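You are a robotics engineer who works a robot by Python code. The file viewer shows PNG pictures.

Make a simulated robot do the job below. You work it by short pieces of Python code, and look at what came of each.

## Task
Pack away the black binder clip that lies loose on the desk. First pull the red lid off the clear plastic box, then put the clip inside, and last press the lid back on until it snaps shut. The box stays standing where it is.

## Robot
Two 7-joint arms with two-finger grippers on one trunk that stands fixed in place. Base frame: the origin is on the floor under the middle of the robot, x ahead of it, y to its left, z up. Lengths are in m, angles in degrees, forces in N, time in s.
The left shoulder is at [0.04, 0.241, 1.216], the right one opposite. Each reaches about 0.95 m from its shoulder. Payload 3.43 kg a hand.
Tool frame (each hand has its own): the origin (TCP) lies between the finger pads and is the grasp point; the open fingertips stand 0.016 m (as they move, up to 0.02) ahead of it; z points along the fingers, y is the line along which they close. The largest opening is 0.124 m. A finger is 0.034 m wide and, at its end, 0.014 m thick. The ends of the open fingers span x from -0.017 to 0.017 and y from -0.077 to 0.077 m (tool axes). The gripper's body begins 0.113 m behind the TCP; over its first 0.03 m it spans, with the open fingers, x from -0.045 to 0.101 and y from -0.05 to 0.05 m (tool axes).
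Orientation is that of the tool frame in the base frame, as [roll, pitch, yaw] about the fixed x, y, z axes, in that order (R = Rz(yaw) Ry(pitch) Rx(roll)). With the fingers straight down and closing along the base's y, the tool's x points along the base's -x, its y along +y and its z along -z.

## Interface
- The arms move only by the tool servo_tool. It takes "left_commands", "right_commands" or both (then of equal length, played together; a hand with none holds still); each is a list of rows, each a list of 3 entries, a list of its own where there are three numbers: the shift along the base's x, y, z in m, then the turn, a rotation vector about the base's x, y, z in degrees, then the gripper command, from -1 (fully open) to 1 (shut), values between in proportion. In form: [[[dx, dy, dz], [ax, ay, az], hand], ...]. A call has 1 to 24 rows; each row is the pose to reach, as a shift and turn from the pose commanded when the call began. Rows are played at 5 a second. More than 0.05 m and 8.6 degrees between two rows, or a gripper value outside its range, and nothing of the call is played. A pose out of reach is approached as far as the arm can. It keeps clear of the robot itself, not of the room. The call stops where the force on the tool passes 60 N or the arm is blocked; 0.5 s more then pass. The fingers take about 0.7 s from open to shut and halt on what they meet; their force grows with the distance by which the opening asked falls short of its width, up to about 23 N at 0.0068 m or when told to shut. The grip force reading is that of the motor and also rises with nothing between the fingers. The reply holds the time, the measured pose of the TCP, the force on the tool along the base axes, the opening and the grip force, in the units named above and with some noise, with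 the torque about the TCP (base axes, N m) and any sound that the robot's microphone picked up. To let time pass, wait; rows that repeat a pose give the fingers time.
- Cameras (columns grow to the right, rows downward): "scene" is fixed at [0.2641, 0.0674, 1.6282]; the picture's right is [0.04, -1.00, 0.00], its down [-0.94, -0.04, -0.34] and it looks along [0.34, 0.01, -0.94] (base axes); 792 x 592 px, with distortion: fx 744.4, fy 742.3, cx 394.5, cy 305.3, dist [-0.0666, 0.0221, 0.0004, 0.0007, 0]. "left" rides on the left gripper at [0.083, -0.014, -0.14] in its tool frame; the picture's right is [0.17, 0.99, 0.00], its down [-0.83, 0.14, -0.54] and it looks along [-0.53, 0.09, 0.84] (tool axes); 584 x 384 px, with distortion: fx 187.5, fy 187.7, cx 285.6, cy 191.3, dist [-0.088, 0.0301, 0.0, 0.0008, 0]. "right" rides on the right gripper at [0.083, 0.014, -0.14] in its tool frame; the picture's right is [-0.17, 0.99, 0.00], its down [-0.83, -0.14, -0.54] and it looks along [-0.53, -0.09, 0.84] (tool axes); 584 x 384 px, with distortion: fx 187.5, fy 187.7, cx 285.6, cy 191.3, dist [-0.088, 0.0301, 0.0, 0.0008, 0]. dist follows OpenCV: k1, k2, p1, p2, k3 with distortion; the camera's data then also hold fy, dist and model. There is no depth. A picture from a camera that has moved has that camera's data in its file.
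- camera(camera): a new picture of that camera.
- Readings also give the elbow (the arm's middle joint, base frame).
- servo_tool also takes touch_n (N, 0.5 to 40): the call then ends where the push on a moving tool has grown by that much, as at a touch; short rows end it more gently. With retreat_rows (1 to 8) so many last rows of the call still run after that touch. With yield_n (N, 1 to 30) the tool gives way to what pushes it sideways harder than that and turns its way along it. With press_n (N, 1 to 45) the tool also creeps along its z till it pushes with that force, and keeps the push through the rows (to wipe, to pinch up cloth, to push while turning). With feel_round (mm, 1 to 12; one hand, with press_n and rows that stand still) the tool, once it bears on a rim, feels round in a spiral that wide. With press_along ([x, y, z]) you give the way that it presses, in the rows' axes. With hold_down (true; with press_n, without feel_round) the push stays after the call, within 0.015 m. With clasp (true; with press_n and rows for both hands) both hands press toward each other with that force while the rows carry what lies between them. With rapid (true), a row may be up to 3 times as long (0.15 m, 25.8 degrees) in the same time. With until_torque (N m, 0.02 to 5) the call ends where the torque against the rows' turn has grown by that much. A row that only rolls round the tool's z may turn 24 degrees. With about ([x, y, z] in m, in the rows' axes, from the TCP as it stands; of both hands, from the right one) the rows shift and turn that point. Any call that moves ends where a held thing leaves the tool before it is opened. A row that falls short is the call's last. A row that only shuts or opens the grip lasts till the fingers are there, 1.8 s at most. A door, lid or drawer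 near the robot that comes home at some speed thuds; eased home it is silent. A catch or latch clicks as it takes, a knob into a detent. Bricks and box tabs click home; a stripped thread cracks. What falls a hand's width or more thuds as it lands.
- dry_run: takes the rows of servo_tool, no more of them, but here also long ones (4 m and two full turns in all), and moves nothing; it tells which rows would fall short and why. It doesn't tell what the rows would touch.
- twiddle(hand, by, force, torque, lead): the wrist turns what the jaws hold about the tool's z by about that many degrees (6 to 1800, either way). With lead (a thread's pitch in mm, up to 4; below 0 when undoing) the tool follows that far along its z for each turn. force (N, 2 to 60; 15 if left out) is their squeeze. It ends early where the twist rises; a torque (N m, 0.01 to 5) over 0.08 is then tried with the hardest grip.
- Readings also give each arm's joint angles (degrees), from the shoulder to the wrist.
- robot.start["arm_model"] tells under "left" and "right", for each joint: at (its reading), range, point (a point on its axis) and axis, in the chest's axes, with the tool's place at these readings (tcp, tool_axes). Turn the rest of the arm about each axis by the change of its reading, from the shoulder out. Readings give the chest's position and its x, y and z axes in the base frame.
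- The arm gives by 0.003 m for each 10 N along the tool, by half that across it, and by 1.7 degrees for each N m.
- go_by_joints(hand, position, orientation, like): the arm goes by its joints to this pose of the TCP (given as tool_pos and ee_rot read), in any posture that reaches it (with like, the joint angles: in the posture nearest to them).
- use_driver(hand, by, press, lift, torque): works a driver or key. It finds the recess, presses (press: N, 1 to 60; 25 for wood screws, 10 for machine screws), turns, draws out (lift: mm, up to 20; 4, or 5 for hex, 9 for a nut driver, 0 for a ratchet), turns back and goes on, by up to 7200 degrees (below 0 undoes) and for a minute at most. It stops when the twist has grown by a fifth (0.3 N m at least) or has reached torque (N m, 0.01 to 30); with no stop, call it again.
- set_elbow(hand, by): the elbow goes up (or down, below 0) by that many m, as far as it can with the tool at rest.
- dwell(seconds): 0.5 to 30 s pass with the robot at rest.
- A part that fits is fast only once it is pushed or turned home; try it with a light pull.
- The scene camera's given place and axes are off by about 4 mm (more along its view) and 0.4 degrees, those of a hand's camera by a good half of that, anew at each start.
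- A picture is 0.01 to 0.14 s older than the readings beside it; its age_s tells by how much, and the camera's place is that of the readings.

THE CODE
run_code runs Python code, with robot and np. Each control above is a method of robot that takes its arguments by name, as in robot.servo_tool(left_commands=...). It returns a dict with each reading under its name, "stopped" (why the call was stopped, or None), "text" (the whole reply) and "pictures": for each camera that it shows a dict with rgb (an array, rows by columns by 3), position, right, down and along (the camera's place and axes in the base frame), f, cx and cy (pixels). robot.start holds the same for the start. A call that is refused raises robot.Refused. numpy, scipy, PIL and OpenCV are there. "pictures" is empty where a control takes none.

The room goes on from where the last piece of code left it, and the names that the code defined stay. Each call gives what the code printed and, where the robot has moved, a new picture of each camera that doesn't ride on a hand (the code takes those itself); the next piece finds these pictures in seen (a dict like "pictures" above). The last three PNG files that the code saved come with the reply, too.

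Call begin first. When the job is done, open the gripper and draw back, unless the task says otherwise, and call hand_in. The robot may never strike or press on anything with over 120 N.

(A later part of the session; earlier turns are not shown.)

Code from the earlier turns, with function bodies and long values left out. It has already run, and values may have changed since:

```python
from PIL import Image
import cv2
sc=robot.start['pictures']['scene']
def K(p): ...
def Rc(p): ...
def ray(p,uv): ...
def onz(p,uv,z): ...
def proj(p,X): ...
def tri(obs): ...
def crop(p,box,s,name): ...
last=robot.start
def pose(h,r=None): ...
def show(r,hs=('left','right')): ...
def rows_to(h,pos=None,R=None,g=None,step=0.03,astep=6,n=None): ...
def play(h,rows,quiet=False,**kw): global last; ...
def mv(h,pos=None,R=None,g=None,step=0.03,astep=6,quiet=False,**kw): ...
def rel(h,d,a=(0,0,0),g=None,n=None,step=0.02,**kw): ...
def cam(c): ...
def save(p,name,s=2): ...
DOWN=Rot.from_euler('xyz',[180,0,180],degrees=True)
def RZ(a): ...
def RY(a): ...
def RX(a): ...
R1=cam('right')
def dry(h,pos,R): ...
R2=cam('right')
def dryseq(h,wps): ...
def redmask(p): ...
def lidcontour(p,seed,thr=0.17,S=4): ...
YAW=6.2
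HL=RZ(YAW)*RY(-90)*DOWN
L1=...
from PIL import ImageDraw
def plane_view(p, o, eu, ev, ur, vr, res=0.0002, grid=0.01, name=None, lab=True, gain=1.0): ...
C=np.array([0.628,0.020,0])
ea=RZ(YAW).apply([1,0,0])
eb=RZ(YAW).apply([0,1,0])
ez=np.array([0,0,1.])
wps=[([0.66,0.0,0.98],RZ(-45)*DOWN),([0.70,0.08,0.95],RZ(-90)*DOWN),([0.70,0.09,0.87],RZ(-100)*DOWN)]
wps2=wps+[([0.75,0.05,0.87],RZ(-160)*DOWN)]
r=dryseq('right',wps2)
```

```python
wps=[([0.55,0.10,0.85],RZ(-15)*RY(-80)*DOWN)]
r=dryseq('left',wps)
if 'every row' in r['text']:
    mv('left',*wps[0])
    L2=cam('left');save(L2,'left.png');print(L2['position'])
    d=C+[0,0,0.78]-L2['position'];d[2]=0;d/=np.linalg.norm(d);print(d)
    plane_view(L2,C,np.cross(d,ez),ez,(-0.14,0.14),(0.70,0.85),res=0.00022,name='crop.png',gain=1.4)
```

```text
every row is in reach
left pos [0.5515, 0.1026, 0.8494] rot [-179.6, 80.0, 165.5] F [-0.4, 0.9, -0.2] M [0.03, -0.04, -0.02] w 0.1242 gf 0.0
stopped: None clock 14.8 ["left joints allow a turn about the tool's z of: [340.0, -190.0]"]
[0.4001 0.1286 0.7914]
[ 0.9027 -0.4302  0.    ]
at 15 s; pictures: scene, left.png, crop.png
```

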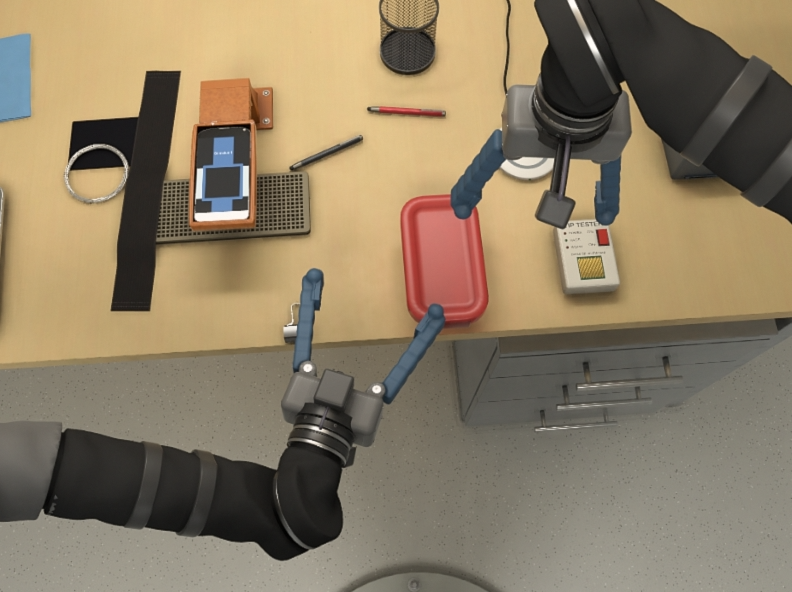

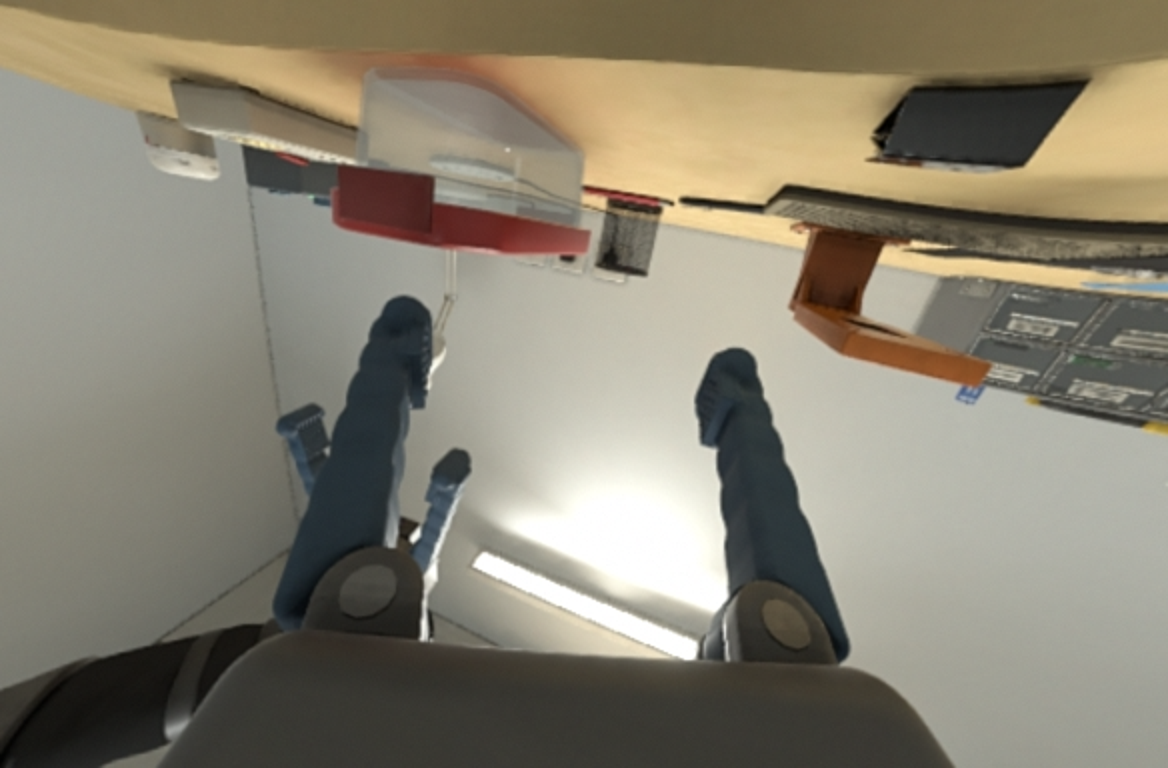

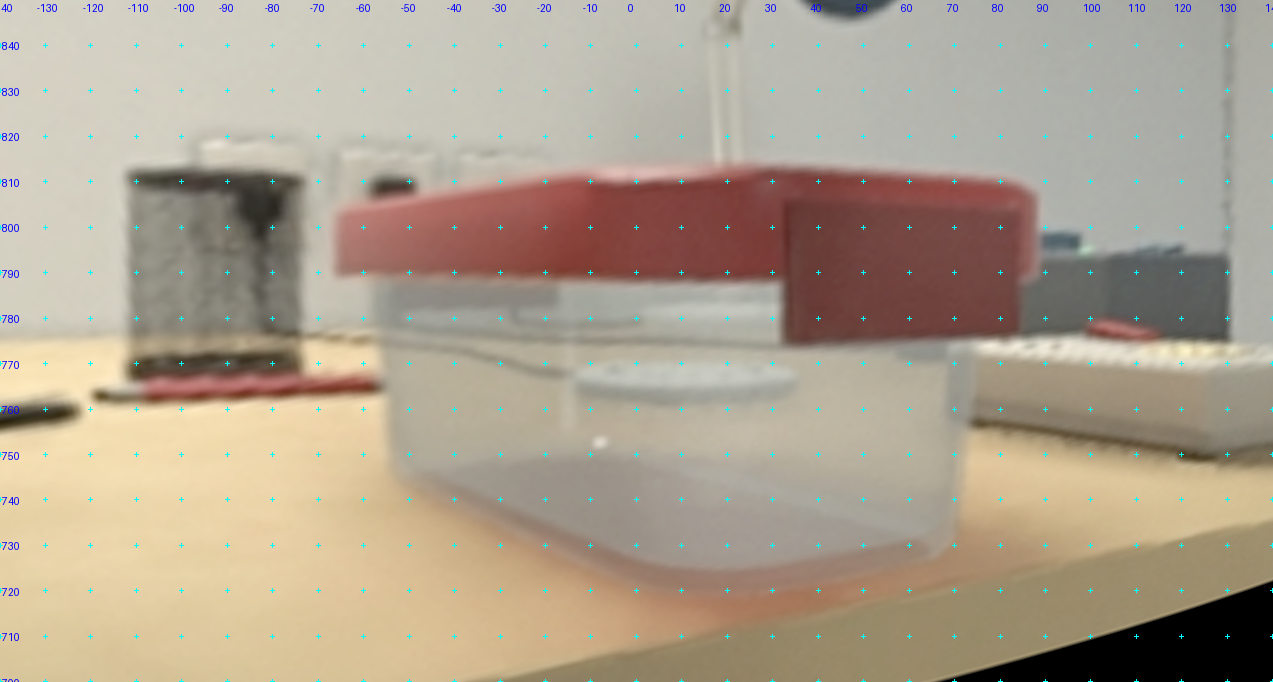

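```python
def tri_pts(obs):
    A=np.zeros((3,3));b=np.zeros(3)
    for o,X in obs:
        dd=X-o;dd/=np.linalg.norm(dd);M=np.eye(3)-np.outer(dd,dd);A+=M;b+=M@o
    return np.linalg.solve(A,b)
eu2=np.cross(d,ez)
for (u1,z1),(u2,z2) in [((-.023,.780),(.034,.7742)),((.0257,.780),(.0845,.7755)),((-.023,.801),(.034,.806))]:
    X=tri_pts([(L1['position'],C-0.086*ea-u1*eb+z1*ez),(L2['position'],C+u2*eu2+z2*ez)])
    print(X,(X-C)@ea,(X-C)@eb)
plane_view(R1,C+0.803*ez,-eb,ea,(-0.07,0.07),(-0.11,0.11),res=0.00025,name='right.png')
plane_view(R2,C+0.803*ez,-eb,ea,(-0.07,0.07),(-0.11,0.11),res=0.00025,name='left.png')
plane_view(sc,C+0.803*ez,-eb,ea,(-0.07,0.07),(-0.11,0.11),res=0.00025,name='crop.png');
```

```text
[0.5438 0.0347 0.7799] -0.08207680094964075 0.023720777536211372
[ 0.549  -0.0151  0.7795] -0.08237097908348924 -0.02635782709529463
[0.5438 0.0347 0.8014] -0.0821024392091299 0.02371845664447271
at 15 s; pictures: right.png, left.png, crop.png
```

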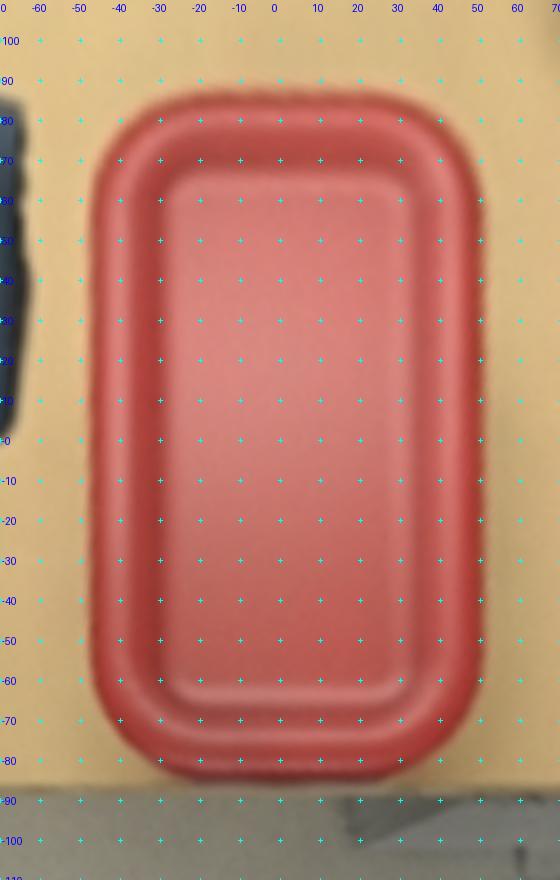

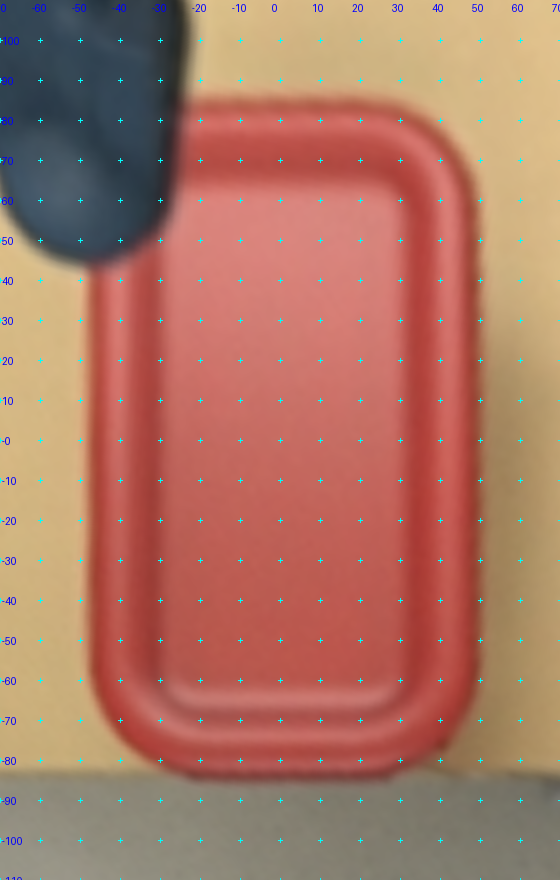

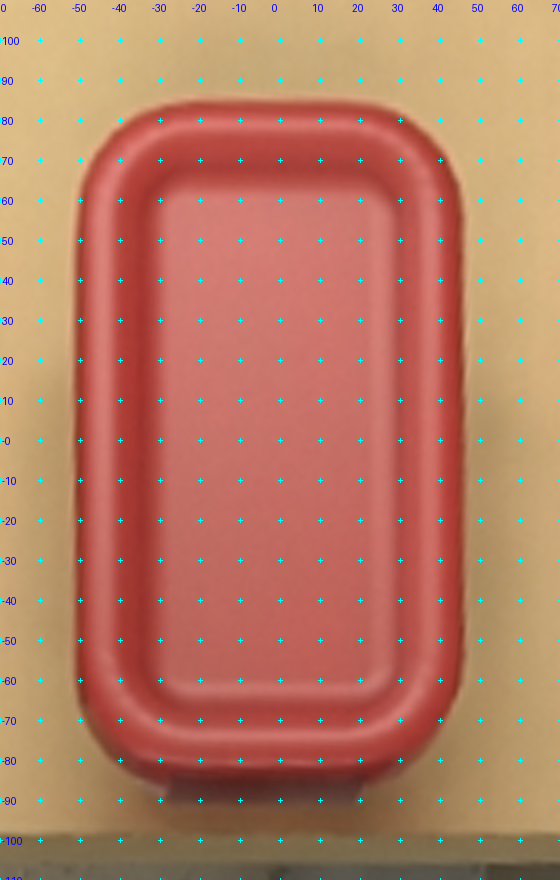

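```python
C=np.array([0.629,0.0186,0])
def B(a,b,z): return C+a*ea+b*eb+z*ez
wps=[(B(-0.125,0.01,0.845),HL),(B(-0.125,0,0.765),HL),(B(-0.01,0,0.764),HL)]
r=dryseq('left',wps)
if 'every row' in r['text']:
    mv('left',*wps[0]); mv('left',*wps[1],step=0.02)
    print(last['left_joint angles'],last['left_elbow'])
    mv('right',B(0,0,0.90),RZ(YAW)*DOWN)
    R3=cam('right');save(R3,'right.png')
    L3=cam('left');save(L3,'left.png')
```

```text
every row is in reach
left pos [0.5039, 0.0114, 0.846] rot [57.0, 89.9, 63.0] F [0.0, -0.6, -0.3] M [0.01, -0.01, -0.02] w 0.1242 gf 0.1
stopped: None clock 16.2 ["left joints allow a turn about the tool's z of: [360.0, -70.0]"]
left pos [0.5036, 0.006, 0.7642] rot [167.3, 89.8, 173.3] F [0.1, -0.2, -0.4] M [-0.02, -0.04, 0.02] w 0.1242 gf 0.1
stopped: None clock 17.7 ["left joints allow a turn about the tool's z of: [360.0, -50.0]"]
[36.4, 10.5, -104.6, 83.1, -10.4, -119.9, 153.6] [0.2543, 0.2744, 0.9139]
right pos [0.6301, 0.0193, 0.9028] rot [-179.9, 0.2, -174.0] F [0.5, 0.7, -0.2] M [0.02, -0.04, -0.01] w 0.1239 gf 0.0
stopped: None clock 19.2 ["right joints allow a turn about the tool's z of: [350.0, -10.0]"]
at 19 s; pictures: scene, right.png, left.png
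```

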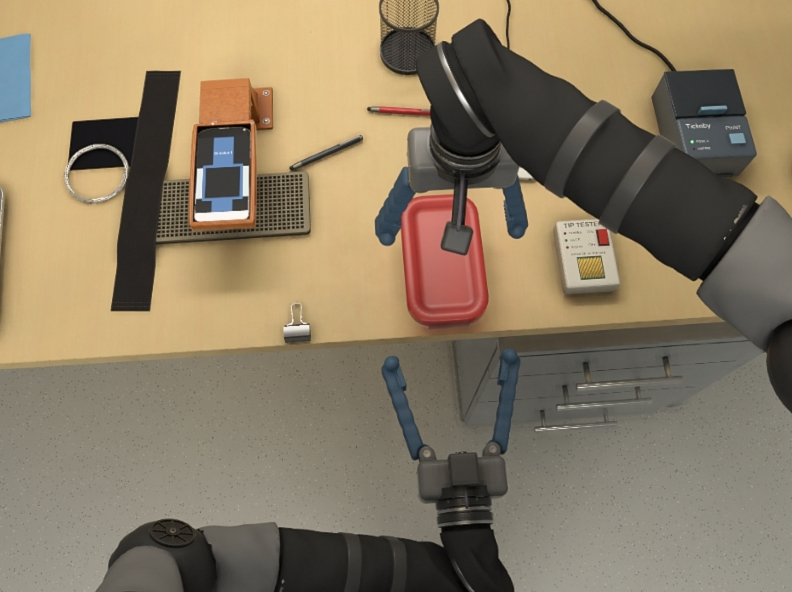

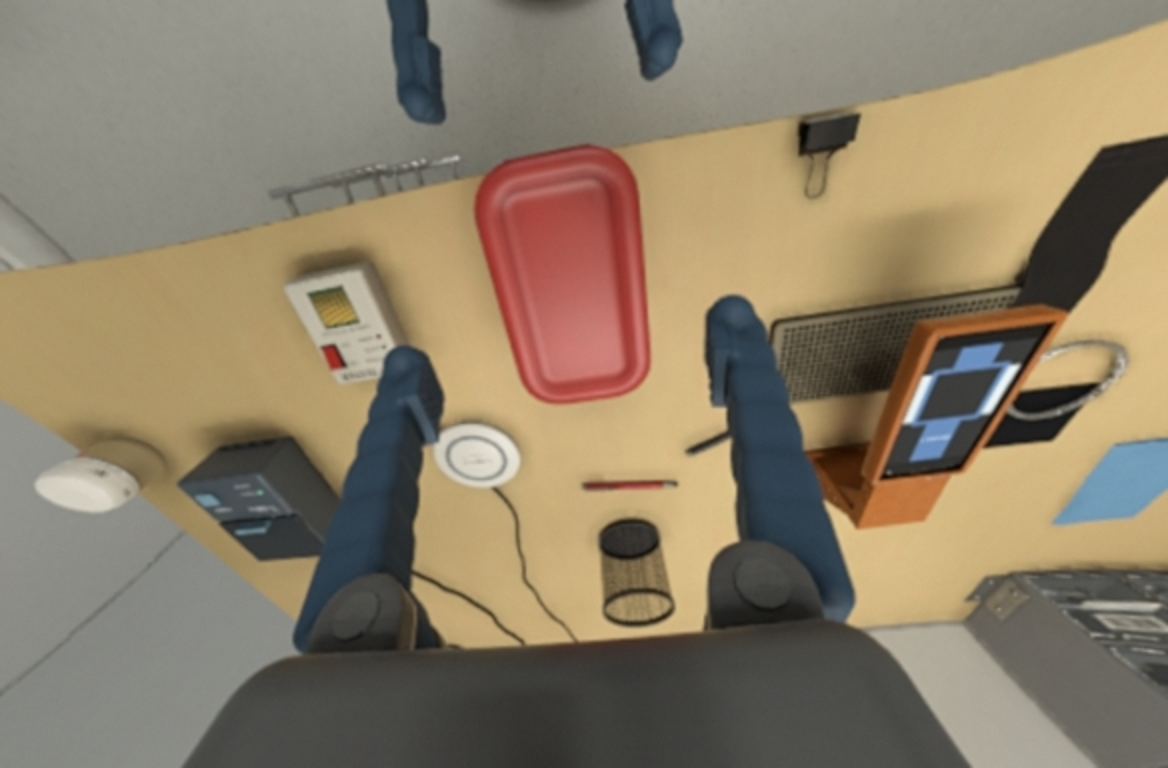

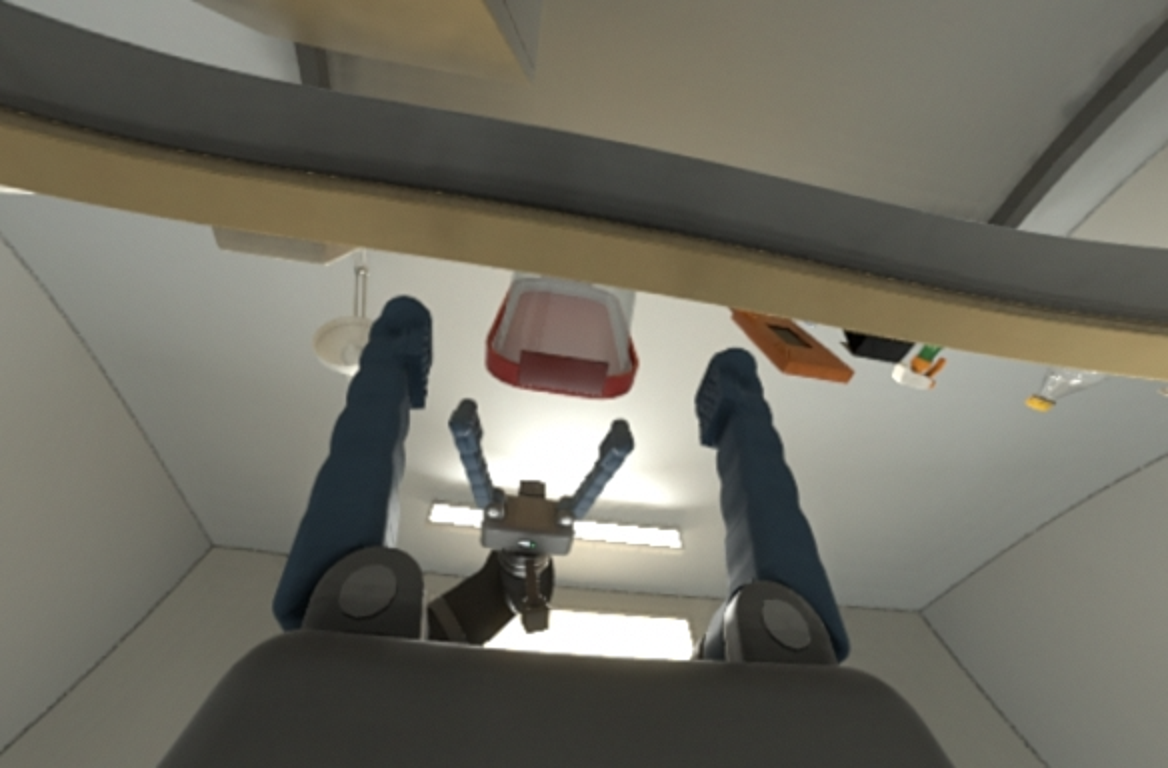

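```python
mv('left',B(-0.06,0,0.765),HL,step=0.01,touch_n=4)
if not last['stopped']:
    mv('left',B(-0.012,0,0.7645),HL,step=0.01,touch_n=4)
r=robot.dwell(seconds=0.5);last=r;show(r,('left',))
p,R=pose('left');print((p-C)@ea,(p-C)@eb,(R*HL.inv()).as_rotvec(degrees=True))
R3=cam('right');save(R3,'right.png')
L3=cam('left');save(L3,'left.png')
```

```text
left pos [0.5691, 0.0125, 0.7646] rot [162.6, 89.7, 168.6] F [-0.5, -0.1, 0.4] M [0.01, 0.0, -0.02] w 0.1242 gf 0.0
stopped: None clock 22.3 ["left joints allow a turn about the tool's z of: [360.0, -50.0]"]
left pos [0.6168, 0.0171, 0.7656] rot [6.4, 89.9, 13.1] F [-0.2, 0.0, 0.4] M [0.02, 0.02, 0.0] w 0.1242 gf 0.1
stopped: None clock 24.8 ["left joints allow a turn about the tool's z of: [350.0, -40.0]"]
left pos [0.617, 0.0172, 0.7656] rot [9.3, 89.9, 15.7] F [-1.1, -0.2, 0.0] M [0.01, 0.02, 0.02] w 0.1242 gf 0.1
stopped: None clock 25.3 []
-0.012081010665656226 -9.581908108896464e-05 [ 0.0269 -0.0963  0.2   ]
at 25 s; pictures: scene, right.png, left.png
```

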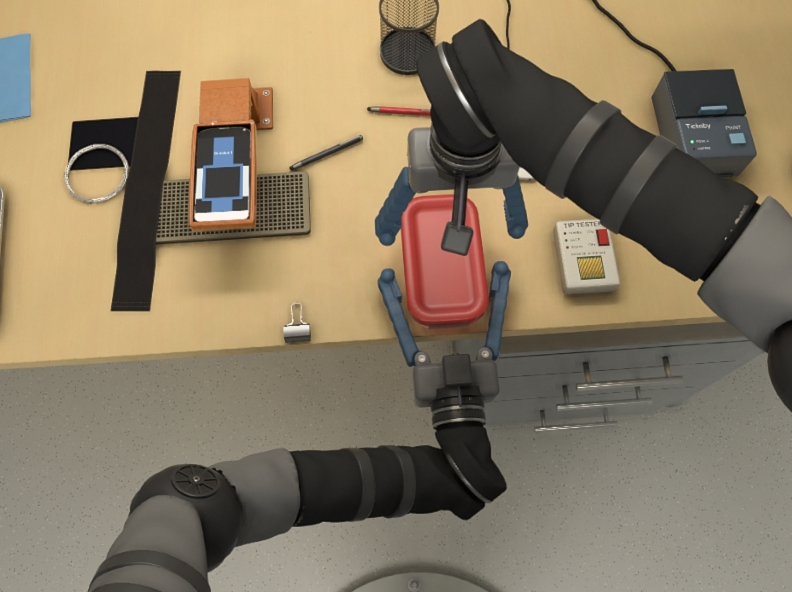

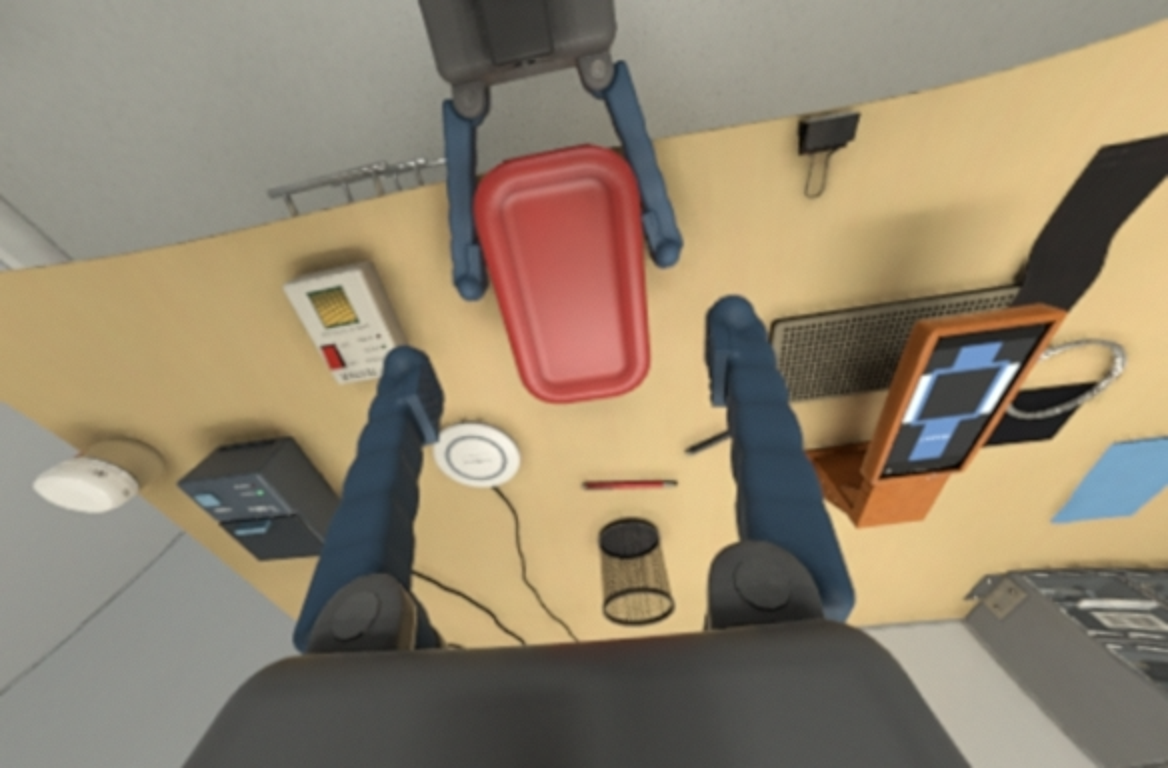

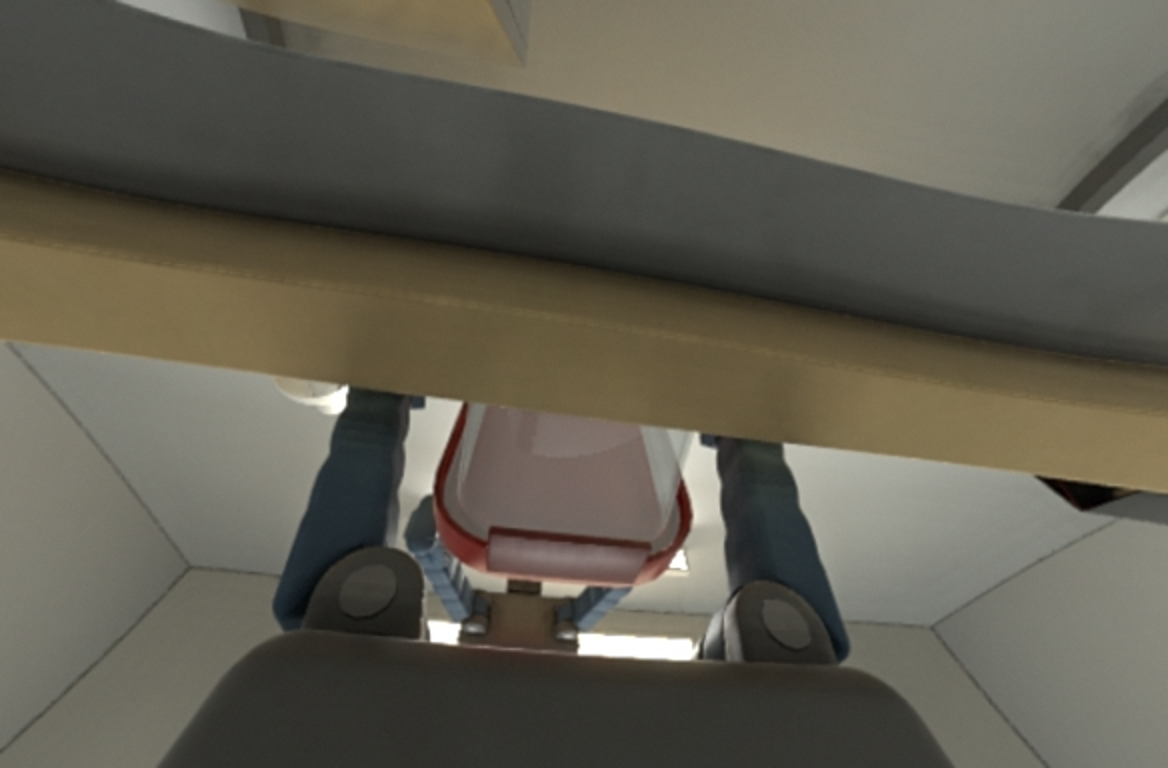

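```python
def gw(w): return 1-2*w/0.124
rel('left',[0,0,-0.0015],n=2)
def grip(h,w0,w1,n,**kw):
    return play(h,[[[0,0,0],[0,0,0],float(np.clip(gw(w),-1,1))] for w in np.linspace(w0,w1,n+1)[1:]],**kw)
grip('left',0.124,0.088,3)
grip('left',0.088,0.076,3)
grip('left',0.076,0.070,2)
```

```text
left pos [0.6171, 0.017, 0.7647] rot [12.9, 89.7, 19.4] F [0.0, -0.4, 0.4] M [0.02, 0.0, 0.01] w 0.1242 gf 0.0
stopped: None clock 25.8 ["left joints allow a turn about the tool's z of: [350.0, -40.0]"]
left pos [0.6169, 0.0167, 0.7634] rot [13.5, 89.8, 20.1] F [0.0, 0.8, -0.2] M [-0.04, 0.02, -0.02] w 0.088 gf 0.0
stopped: None clock 27.4 ["left joints allow a turn about the tool's z of: [350.0, -40.0]"]
left pos [0.617, 0.0167, 0.7636] rot [-64.5, 89.6, -58.0] F [0.2, 0.4, 0.1] M [-0.01, 0.01, -0.01] w 0.0798 gf 10.3
stopped: None clock 29.4 ["left joints allow a turn about the tool's z of: [350.0, -40.0]"]
left pos [0.617, 0.0167, 0.7636] rot [-64.8, 89.6, -58.2] F [0.0, 0.4, 0.5] M [0.01, 0.0, 0.05] w 0.0798 gf 22.1
stopped: None clock 30.2 ["left joints allow a turn about the tool's z of: [350.0, -40.0]"]
at 30 s; pictures: scene
```

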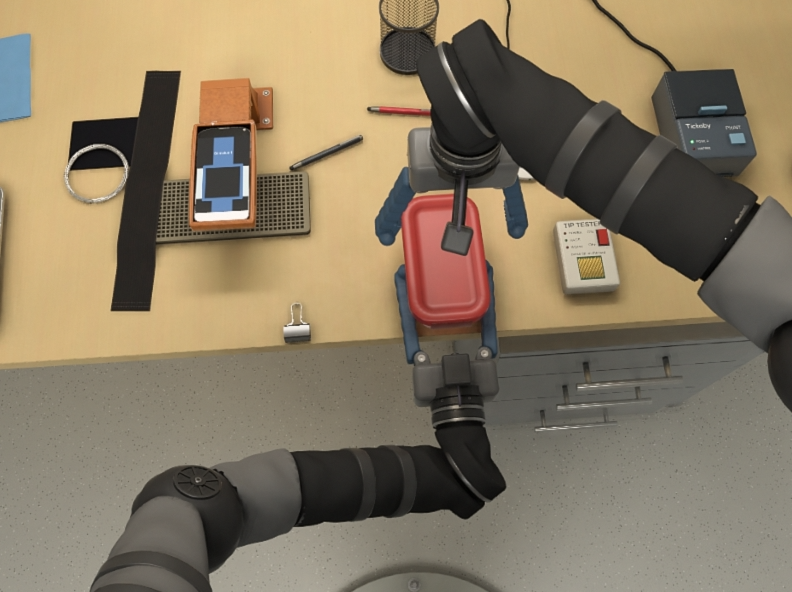

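```python
play('left',[[[0,0,0],[0,0,0],1.0]]*2)
R4=cam('right');L4=cam('left');save(L4,'left.png');S4=cam('scene')
a=plane_view(R3,C+0.803*ez,-eb,ea,(-0.08,0.08),(-0.13,0.11),res=0.0003,name='t1.png')
b=plane_view(R4,C+0.803*ez,-eb,ea,(-0.08,0.08),(-0.13,0.11),res=0.0003,name='t2.png')
def hcat(names,out):
    ims=[Image.open(n) for n in names];W=sum(i.width for i in ims);H=max(i.height for i in ims)
    o=Image.new('RGB',(W,H));x=0
    for i in ims:o.paste(i,(x,0));x+=i.width
    o.save(out)
    import os
    for n in names: os.remove(n)
hcat(['t1.png','t2.png'],'right.png')
a=plane_view(sc,C+0.803*ez,-eb,ea,(-0.08,0.08),(-0.13,0.11),res=0.0003,name='t1.png')
b=plane_view(S4,C+0.803*ez,-eb,ea,(-0.08,0.08),(-0.13,0.11),res=0.0003,name='t2.png')
hcat(['t1.png','t2.png'],'crop.png')
```

```text
left pos [0.617, 0.0167, 0.7636] rot [-64.6, 89.6, -58.1] F [0.3, -0.7, -0.1] M [0.03, 0.02, -0.01] w 0.0798 gf 22.1
stopped: None clock 30.8 ["left joints allow a turn about the tool's z of: [350.0, -40.0]"]
at 31 s; pictures: scene, left.png, right.png, crop.png
```

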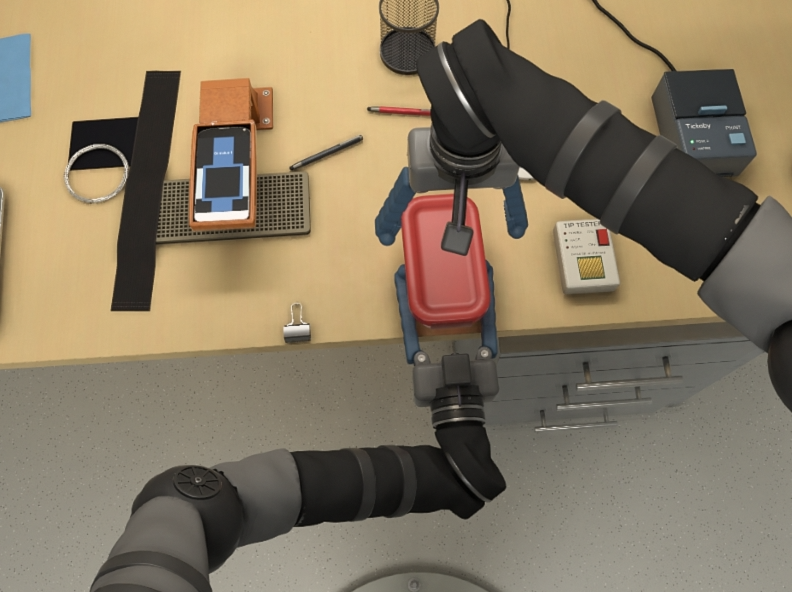

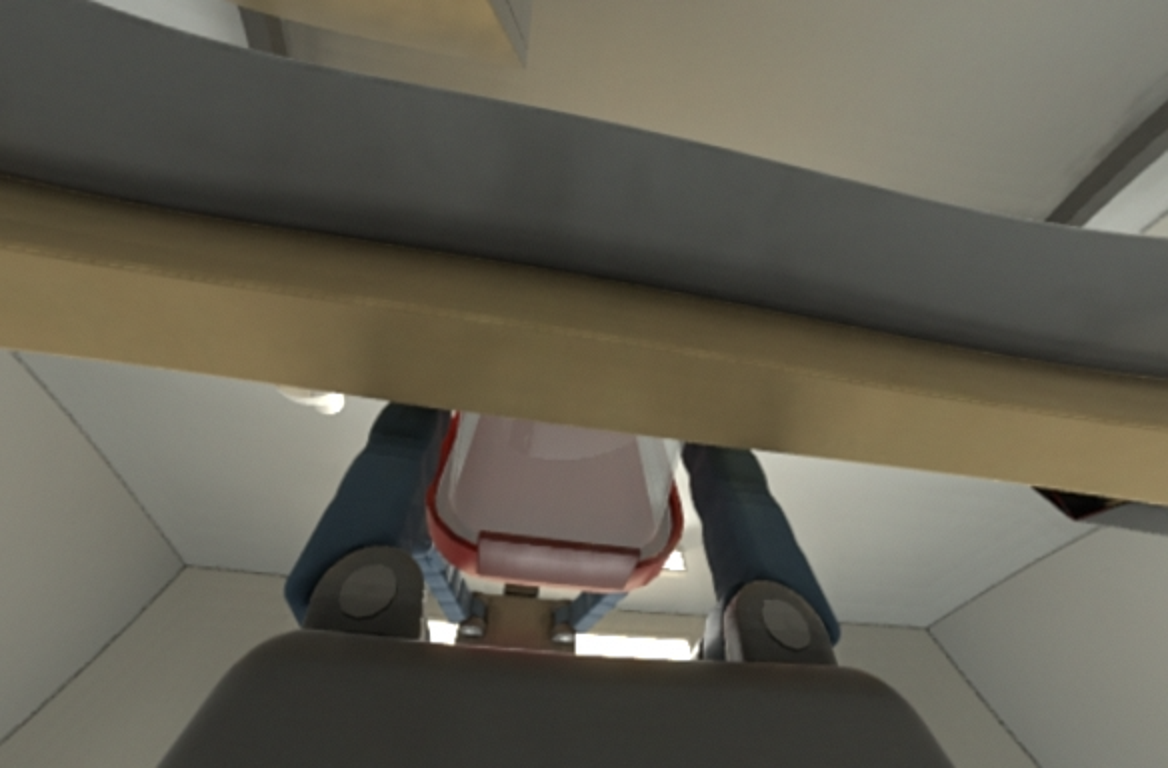

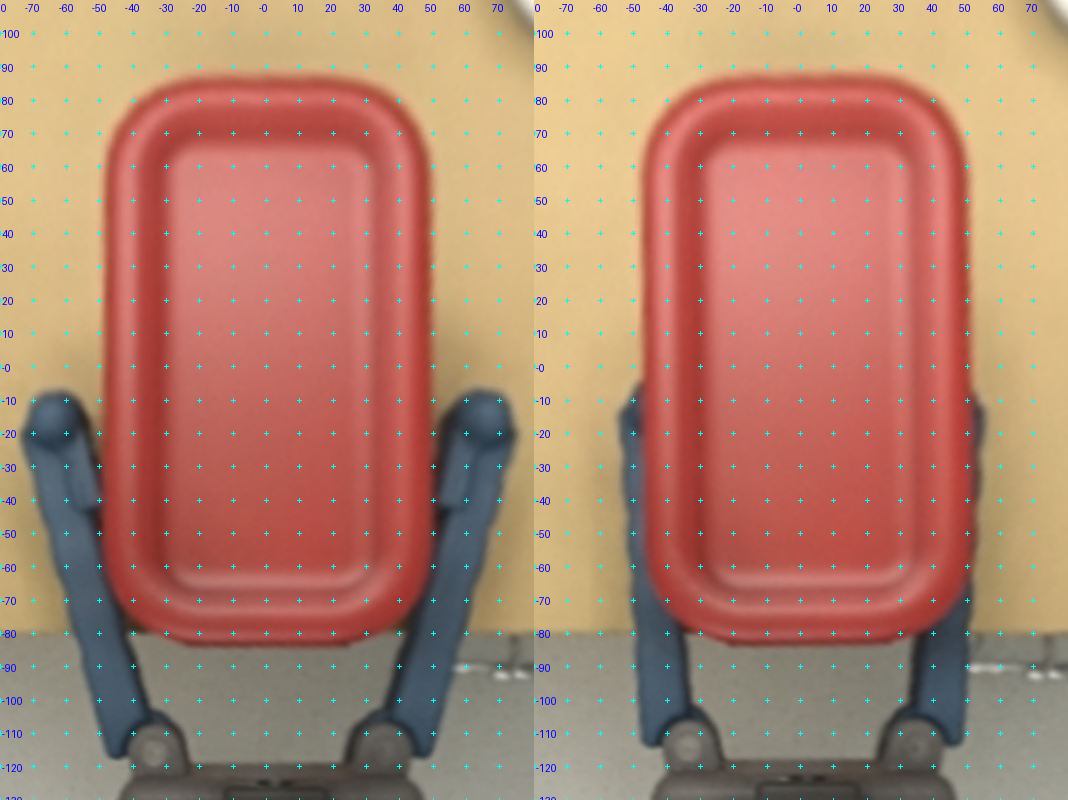

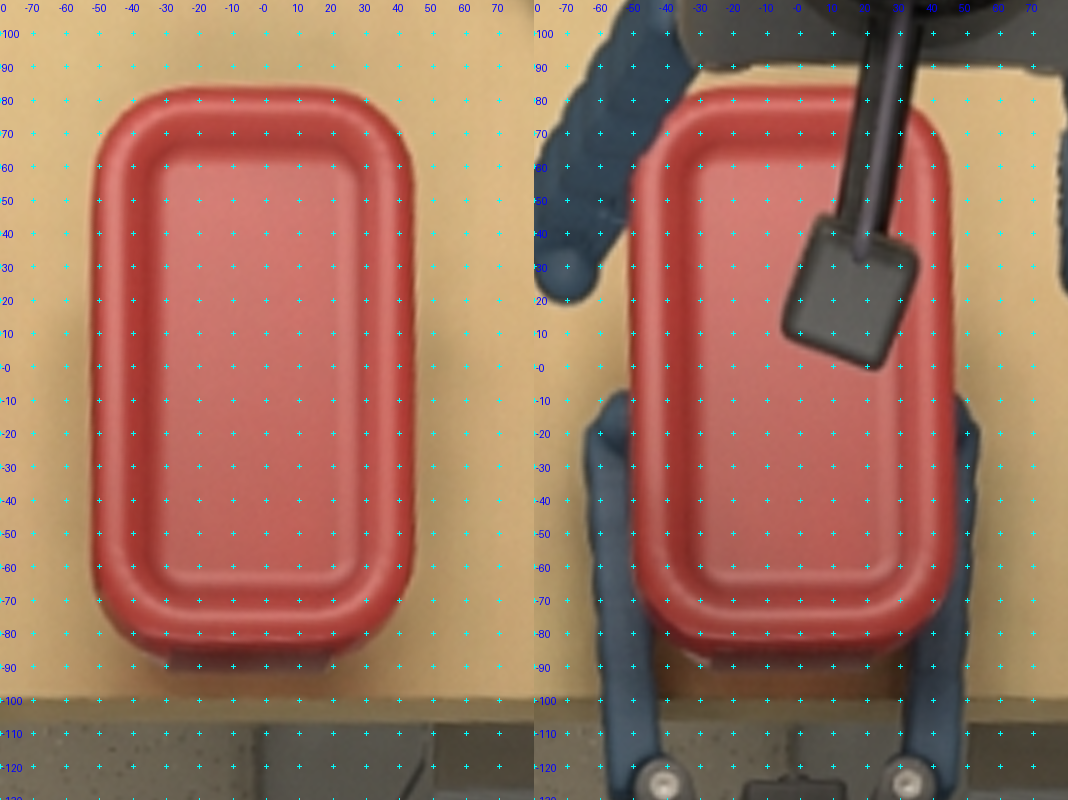

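```python
RL=RZ(6.5)*DOWN
def settle(h,pos,R,tol=0.0005,it=3):
    global last
    for i in range(it):
        last=robot.dwell(seconds=0.5)
        p,Rm=pose(h)
        if np.linalg.norm(p-pos)<tol and np.linalg.norm((R*Rm.inv()).as_rotvec(degrees=True))<0.25: break
        play(h,rows_to(h,pos,R,n=2),quiet=True)
    last=robot.dwell(seconds=0.5)
    p,Rm=pose(h);print('err',(p-pos)*1000,(Rm*R.inv()).as_rotvec(degrees=True))
mv('right',B(0.001,-0.0015,0.84),RL,step=0.02)
settle('right',B(0.001,-0.0015,0.84),RL)
mv('right',B(0.001,-0.0015,0.8045),RL,step=0.008,touch_n=3)
settle('right',B(0.001,-0.0015,0.8045),RL)
show(last)
R5=cam('right');save(R5,'right.png');L5=cam('left');save(L5,'left.png')
```

```text
right pos [0.6295, 0.0158, 0.84] rot [180.0, -0.2, -173.5] F [-0.2, -1.3, 0.5] M [-0.01, -0.03, 0.0] w 0.1239 gf 0.2
stopped: None clock 32.3 ["right joints allow a turn about the tool's z of: [350.0, -10.0]"]
err [ 1.4439  0.7832 -2.4   ] [ 0.088   0.1107 -0.0001]
right pos [0.6312, 0.0162, 0.8069] rot [179.9, -0.1, -173.6] F [-0.2, -0.4, -1.3] M [0.02, -0.01, -0.03] w 0.1239 gf 0.0
stopped: None clock 38.4 ["right joints allow a turn about the tool's z of: [350.0, -10.0]"]
err [-0.6561  2.6832  0.3   ] [-0.3629 -0.344   0.199 ]
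left pos [0.617, 0.0167, 0.7636] rot [-63.4, 89.6, -57.1] F [0.2, 0.3, 0.2] M [0.0, 0.0, 0.0] w 0.0798 gf 22.5
right pos [0.6295, 0.0199, 0.8048] rot [-179.6, 0.3, -173.3] F [0.0, -0.8, 0.2] M [-0.01, 0.0, 0.0] w 0.1239 gf 0.1
stopped: None clock 42.5 []
at 42 s; pictures: scene, right.png, left.png
```

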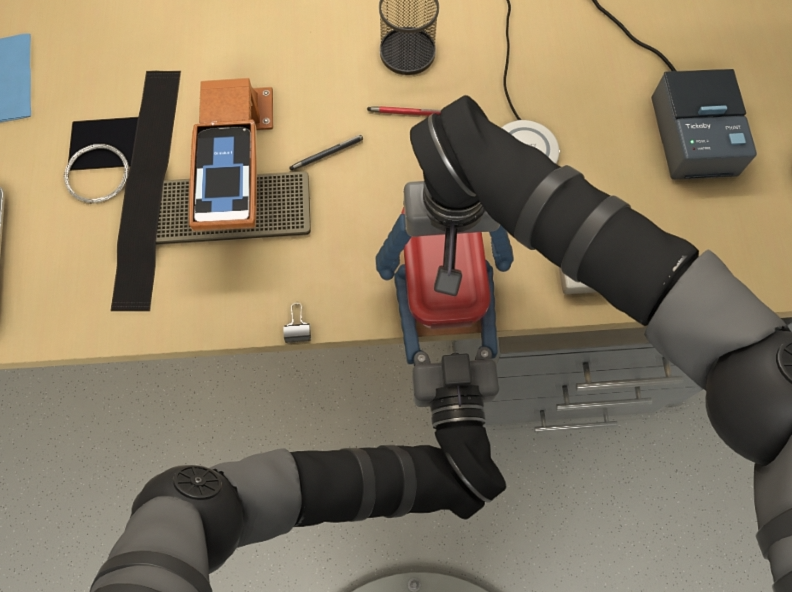

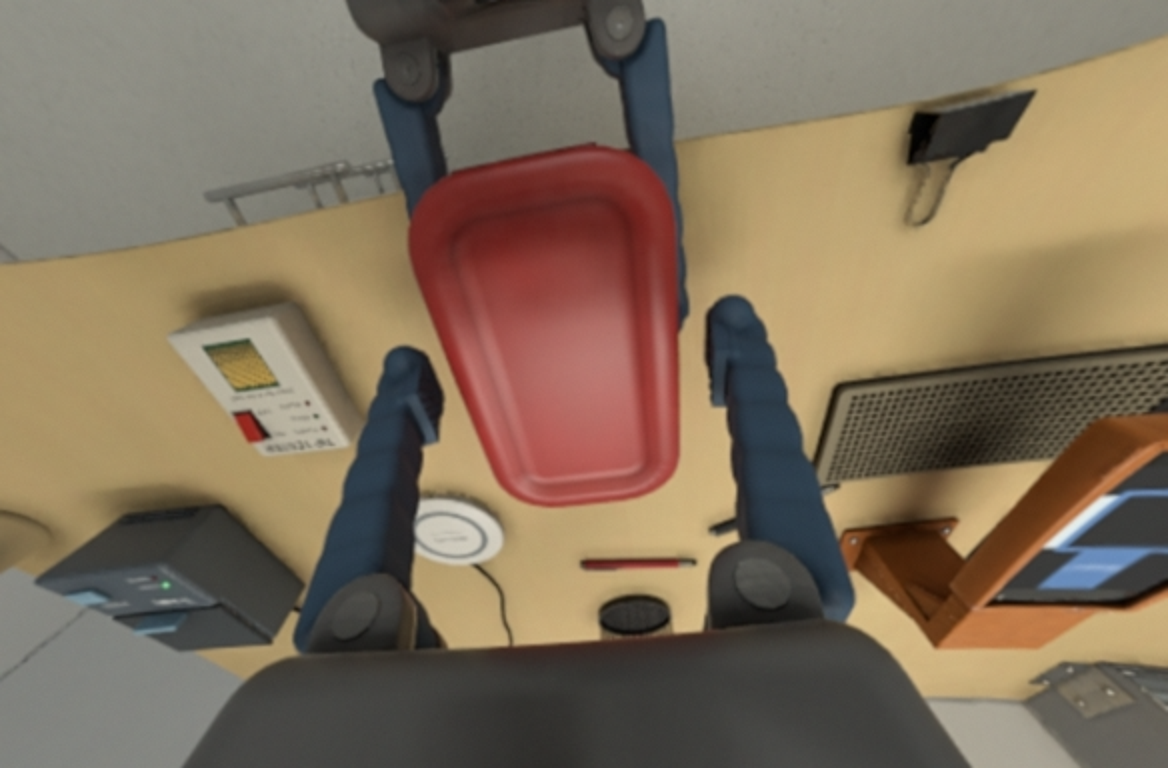

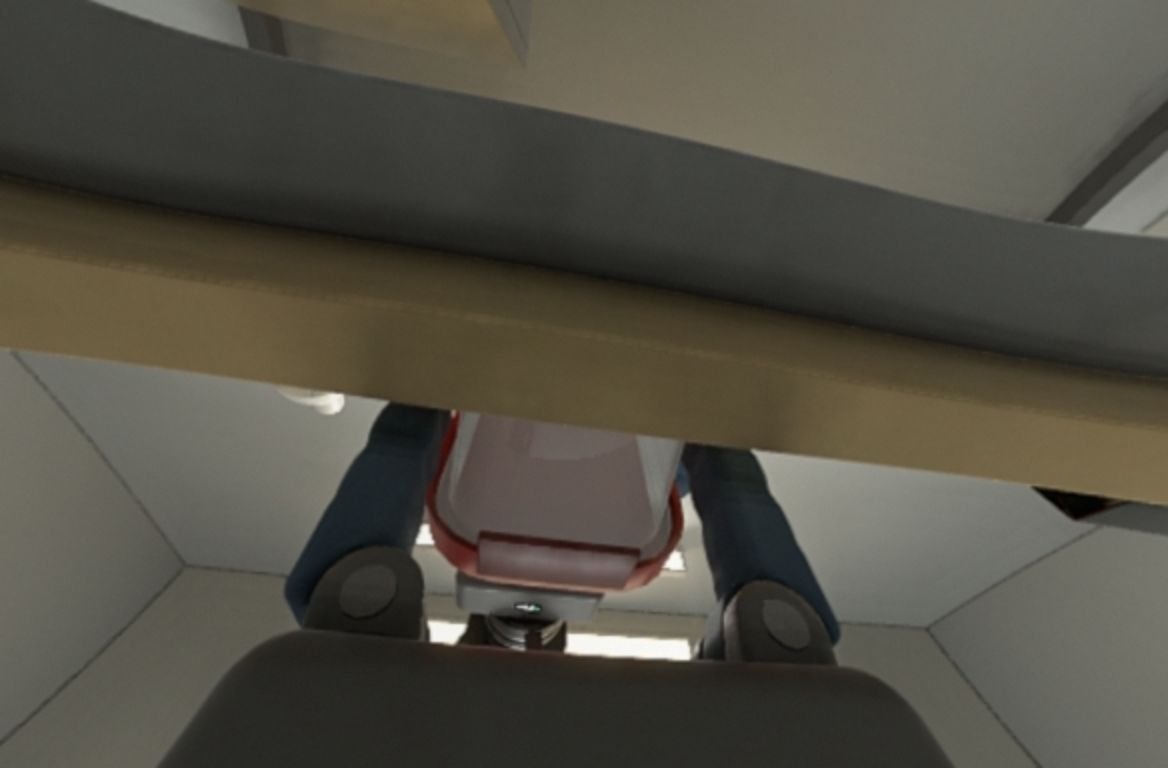

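```python
rel('right',[0.0003,-0.0018,-0.0003],n=3)
last=robot.dwell(seconds=0.5);show(last,('right',))
R5=cam('right')
plane_view(R5,C+0.803*ez,-eb,ea,(-0.08,0.08),(-0.11,0.11),res=0.00025,name='right.png');
p,R=pose('right');print((p-C)@ea,(p-C)@eb)
```

```text
right pos [0.6301, 0.0164, 0.8054] rot [-179.6, 0.3, -173.3] F [0.2, -0.7, 0.2] M [0.01, 0.01, 0.0] w 0.1239 gf 0.1
stopped: None clock 43.3 ["right joints allow a turn about the tool's z of: [350.0, -10.0]"]
right pos [0.63, 0.0162, 0.8053] rot [-179.6, 0.3, -173.3] F [0.1, -0.6, -0.3] M [0.02, 0.03, 0.03] w 0.1239 gf 0.0
stopped: None clock 43.8 []
0.0007349525102778615 -0.0024939616692395794
at 44 s; pictures: scene, right.png
```

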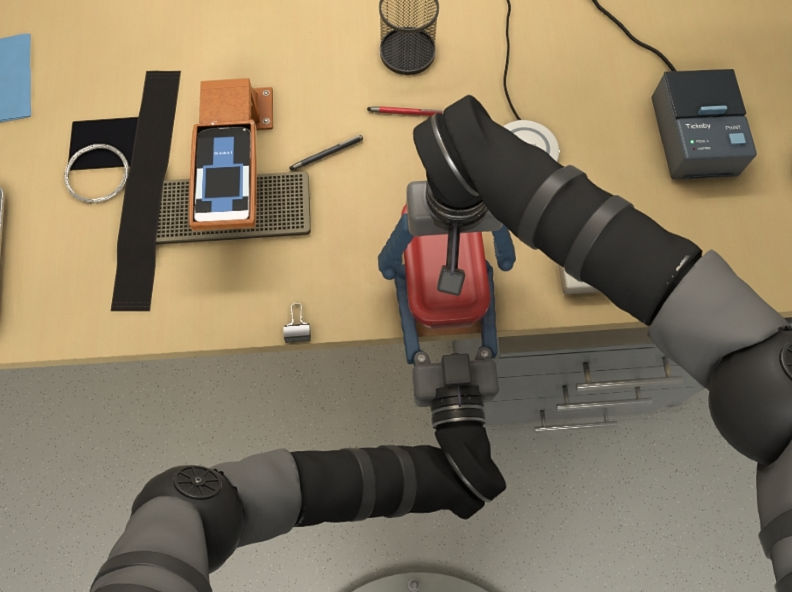

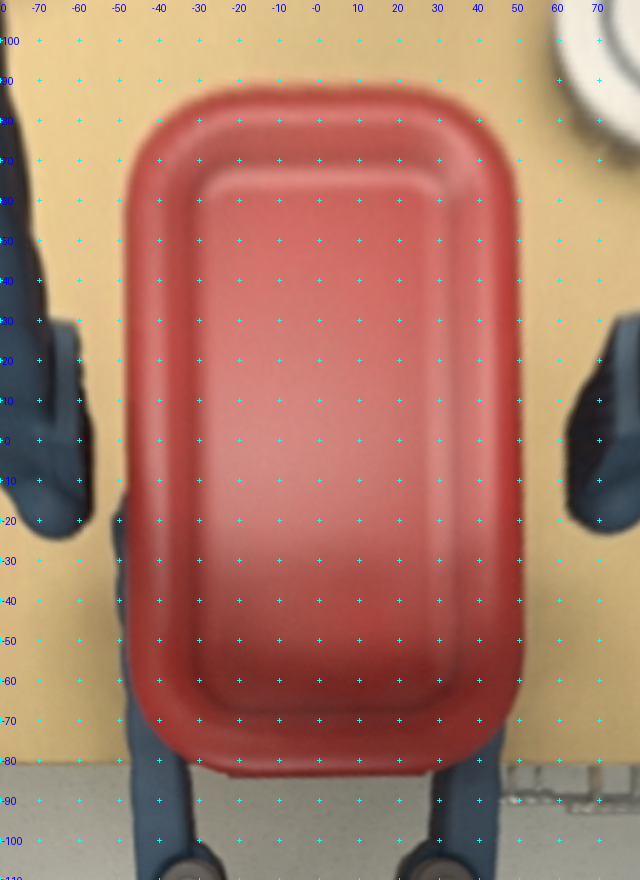

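```python
grip('right',0.124,0.104,3)
grip('right',0.104,0.094,3)
grip('right',0.094,0.085,3)
r=play('right',[[[0,0,0],[0,0,0],1.0]]*3,quiet=True);show(r)
PG,RG=pose('right')
R6=cam('right');save(R6,'right.png');L6=cam('left')
```

```text
right pos [0.6299, 0.0164, 0.8053] rot [-179.6, 0.3, -173.3] F [-0.2, 0.4, 0.4] M [0.02, 0.0, 0.03] w 0.1039 gf 0.0
stopped: None clock 44.9 ["right joints allow a turn about the tool's z of: [350.0, -10.0]"]
right pos [0.6291, 0.0169, 0.8053] rot [-179.6, 0.3, -173.1] F [0.2, 2.6, 1.1] M [0.06, 0.01, -0.07] w 0.099 gf 12.0
stopped: None clock 46.1 ["right joints allow a turn about the tool's z of: [350.0, -10.0]", 'heard: pop']
right pos [0.6289, 0.0169, 0.8054] rot [-179.7, 0.3, -173.1] F [-0.1, 2.3, -0.8] M [0.01, -0.01, -0.06] w 0.0989 gf 21.7
stopped: None clock 46.9 ["right joints allow a turn about the tool's z of: [350.0, -10.0]"]
left pos [0.6179, 0.0164, 0.7634] rot [-29.4, 89.8, -22.9] F [-0.1, -2.9, 0.4] M [0.09, 0.04, 0.06] w 0.0798 gf 22.6
right pos [0.6289, 0.0169, 0.8054] rot [-179.7, 0.3, -173.1] F [0.4, 3.0, -0.2] M [0.0, 0.0, -0.05] w 0.0989 gf 22.3
stopped: None clock 47.7 ["right joints allow a turn about the tool's z of: [350.0, -10.0]"]
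at 48 s; pictures: scene, right.png
```

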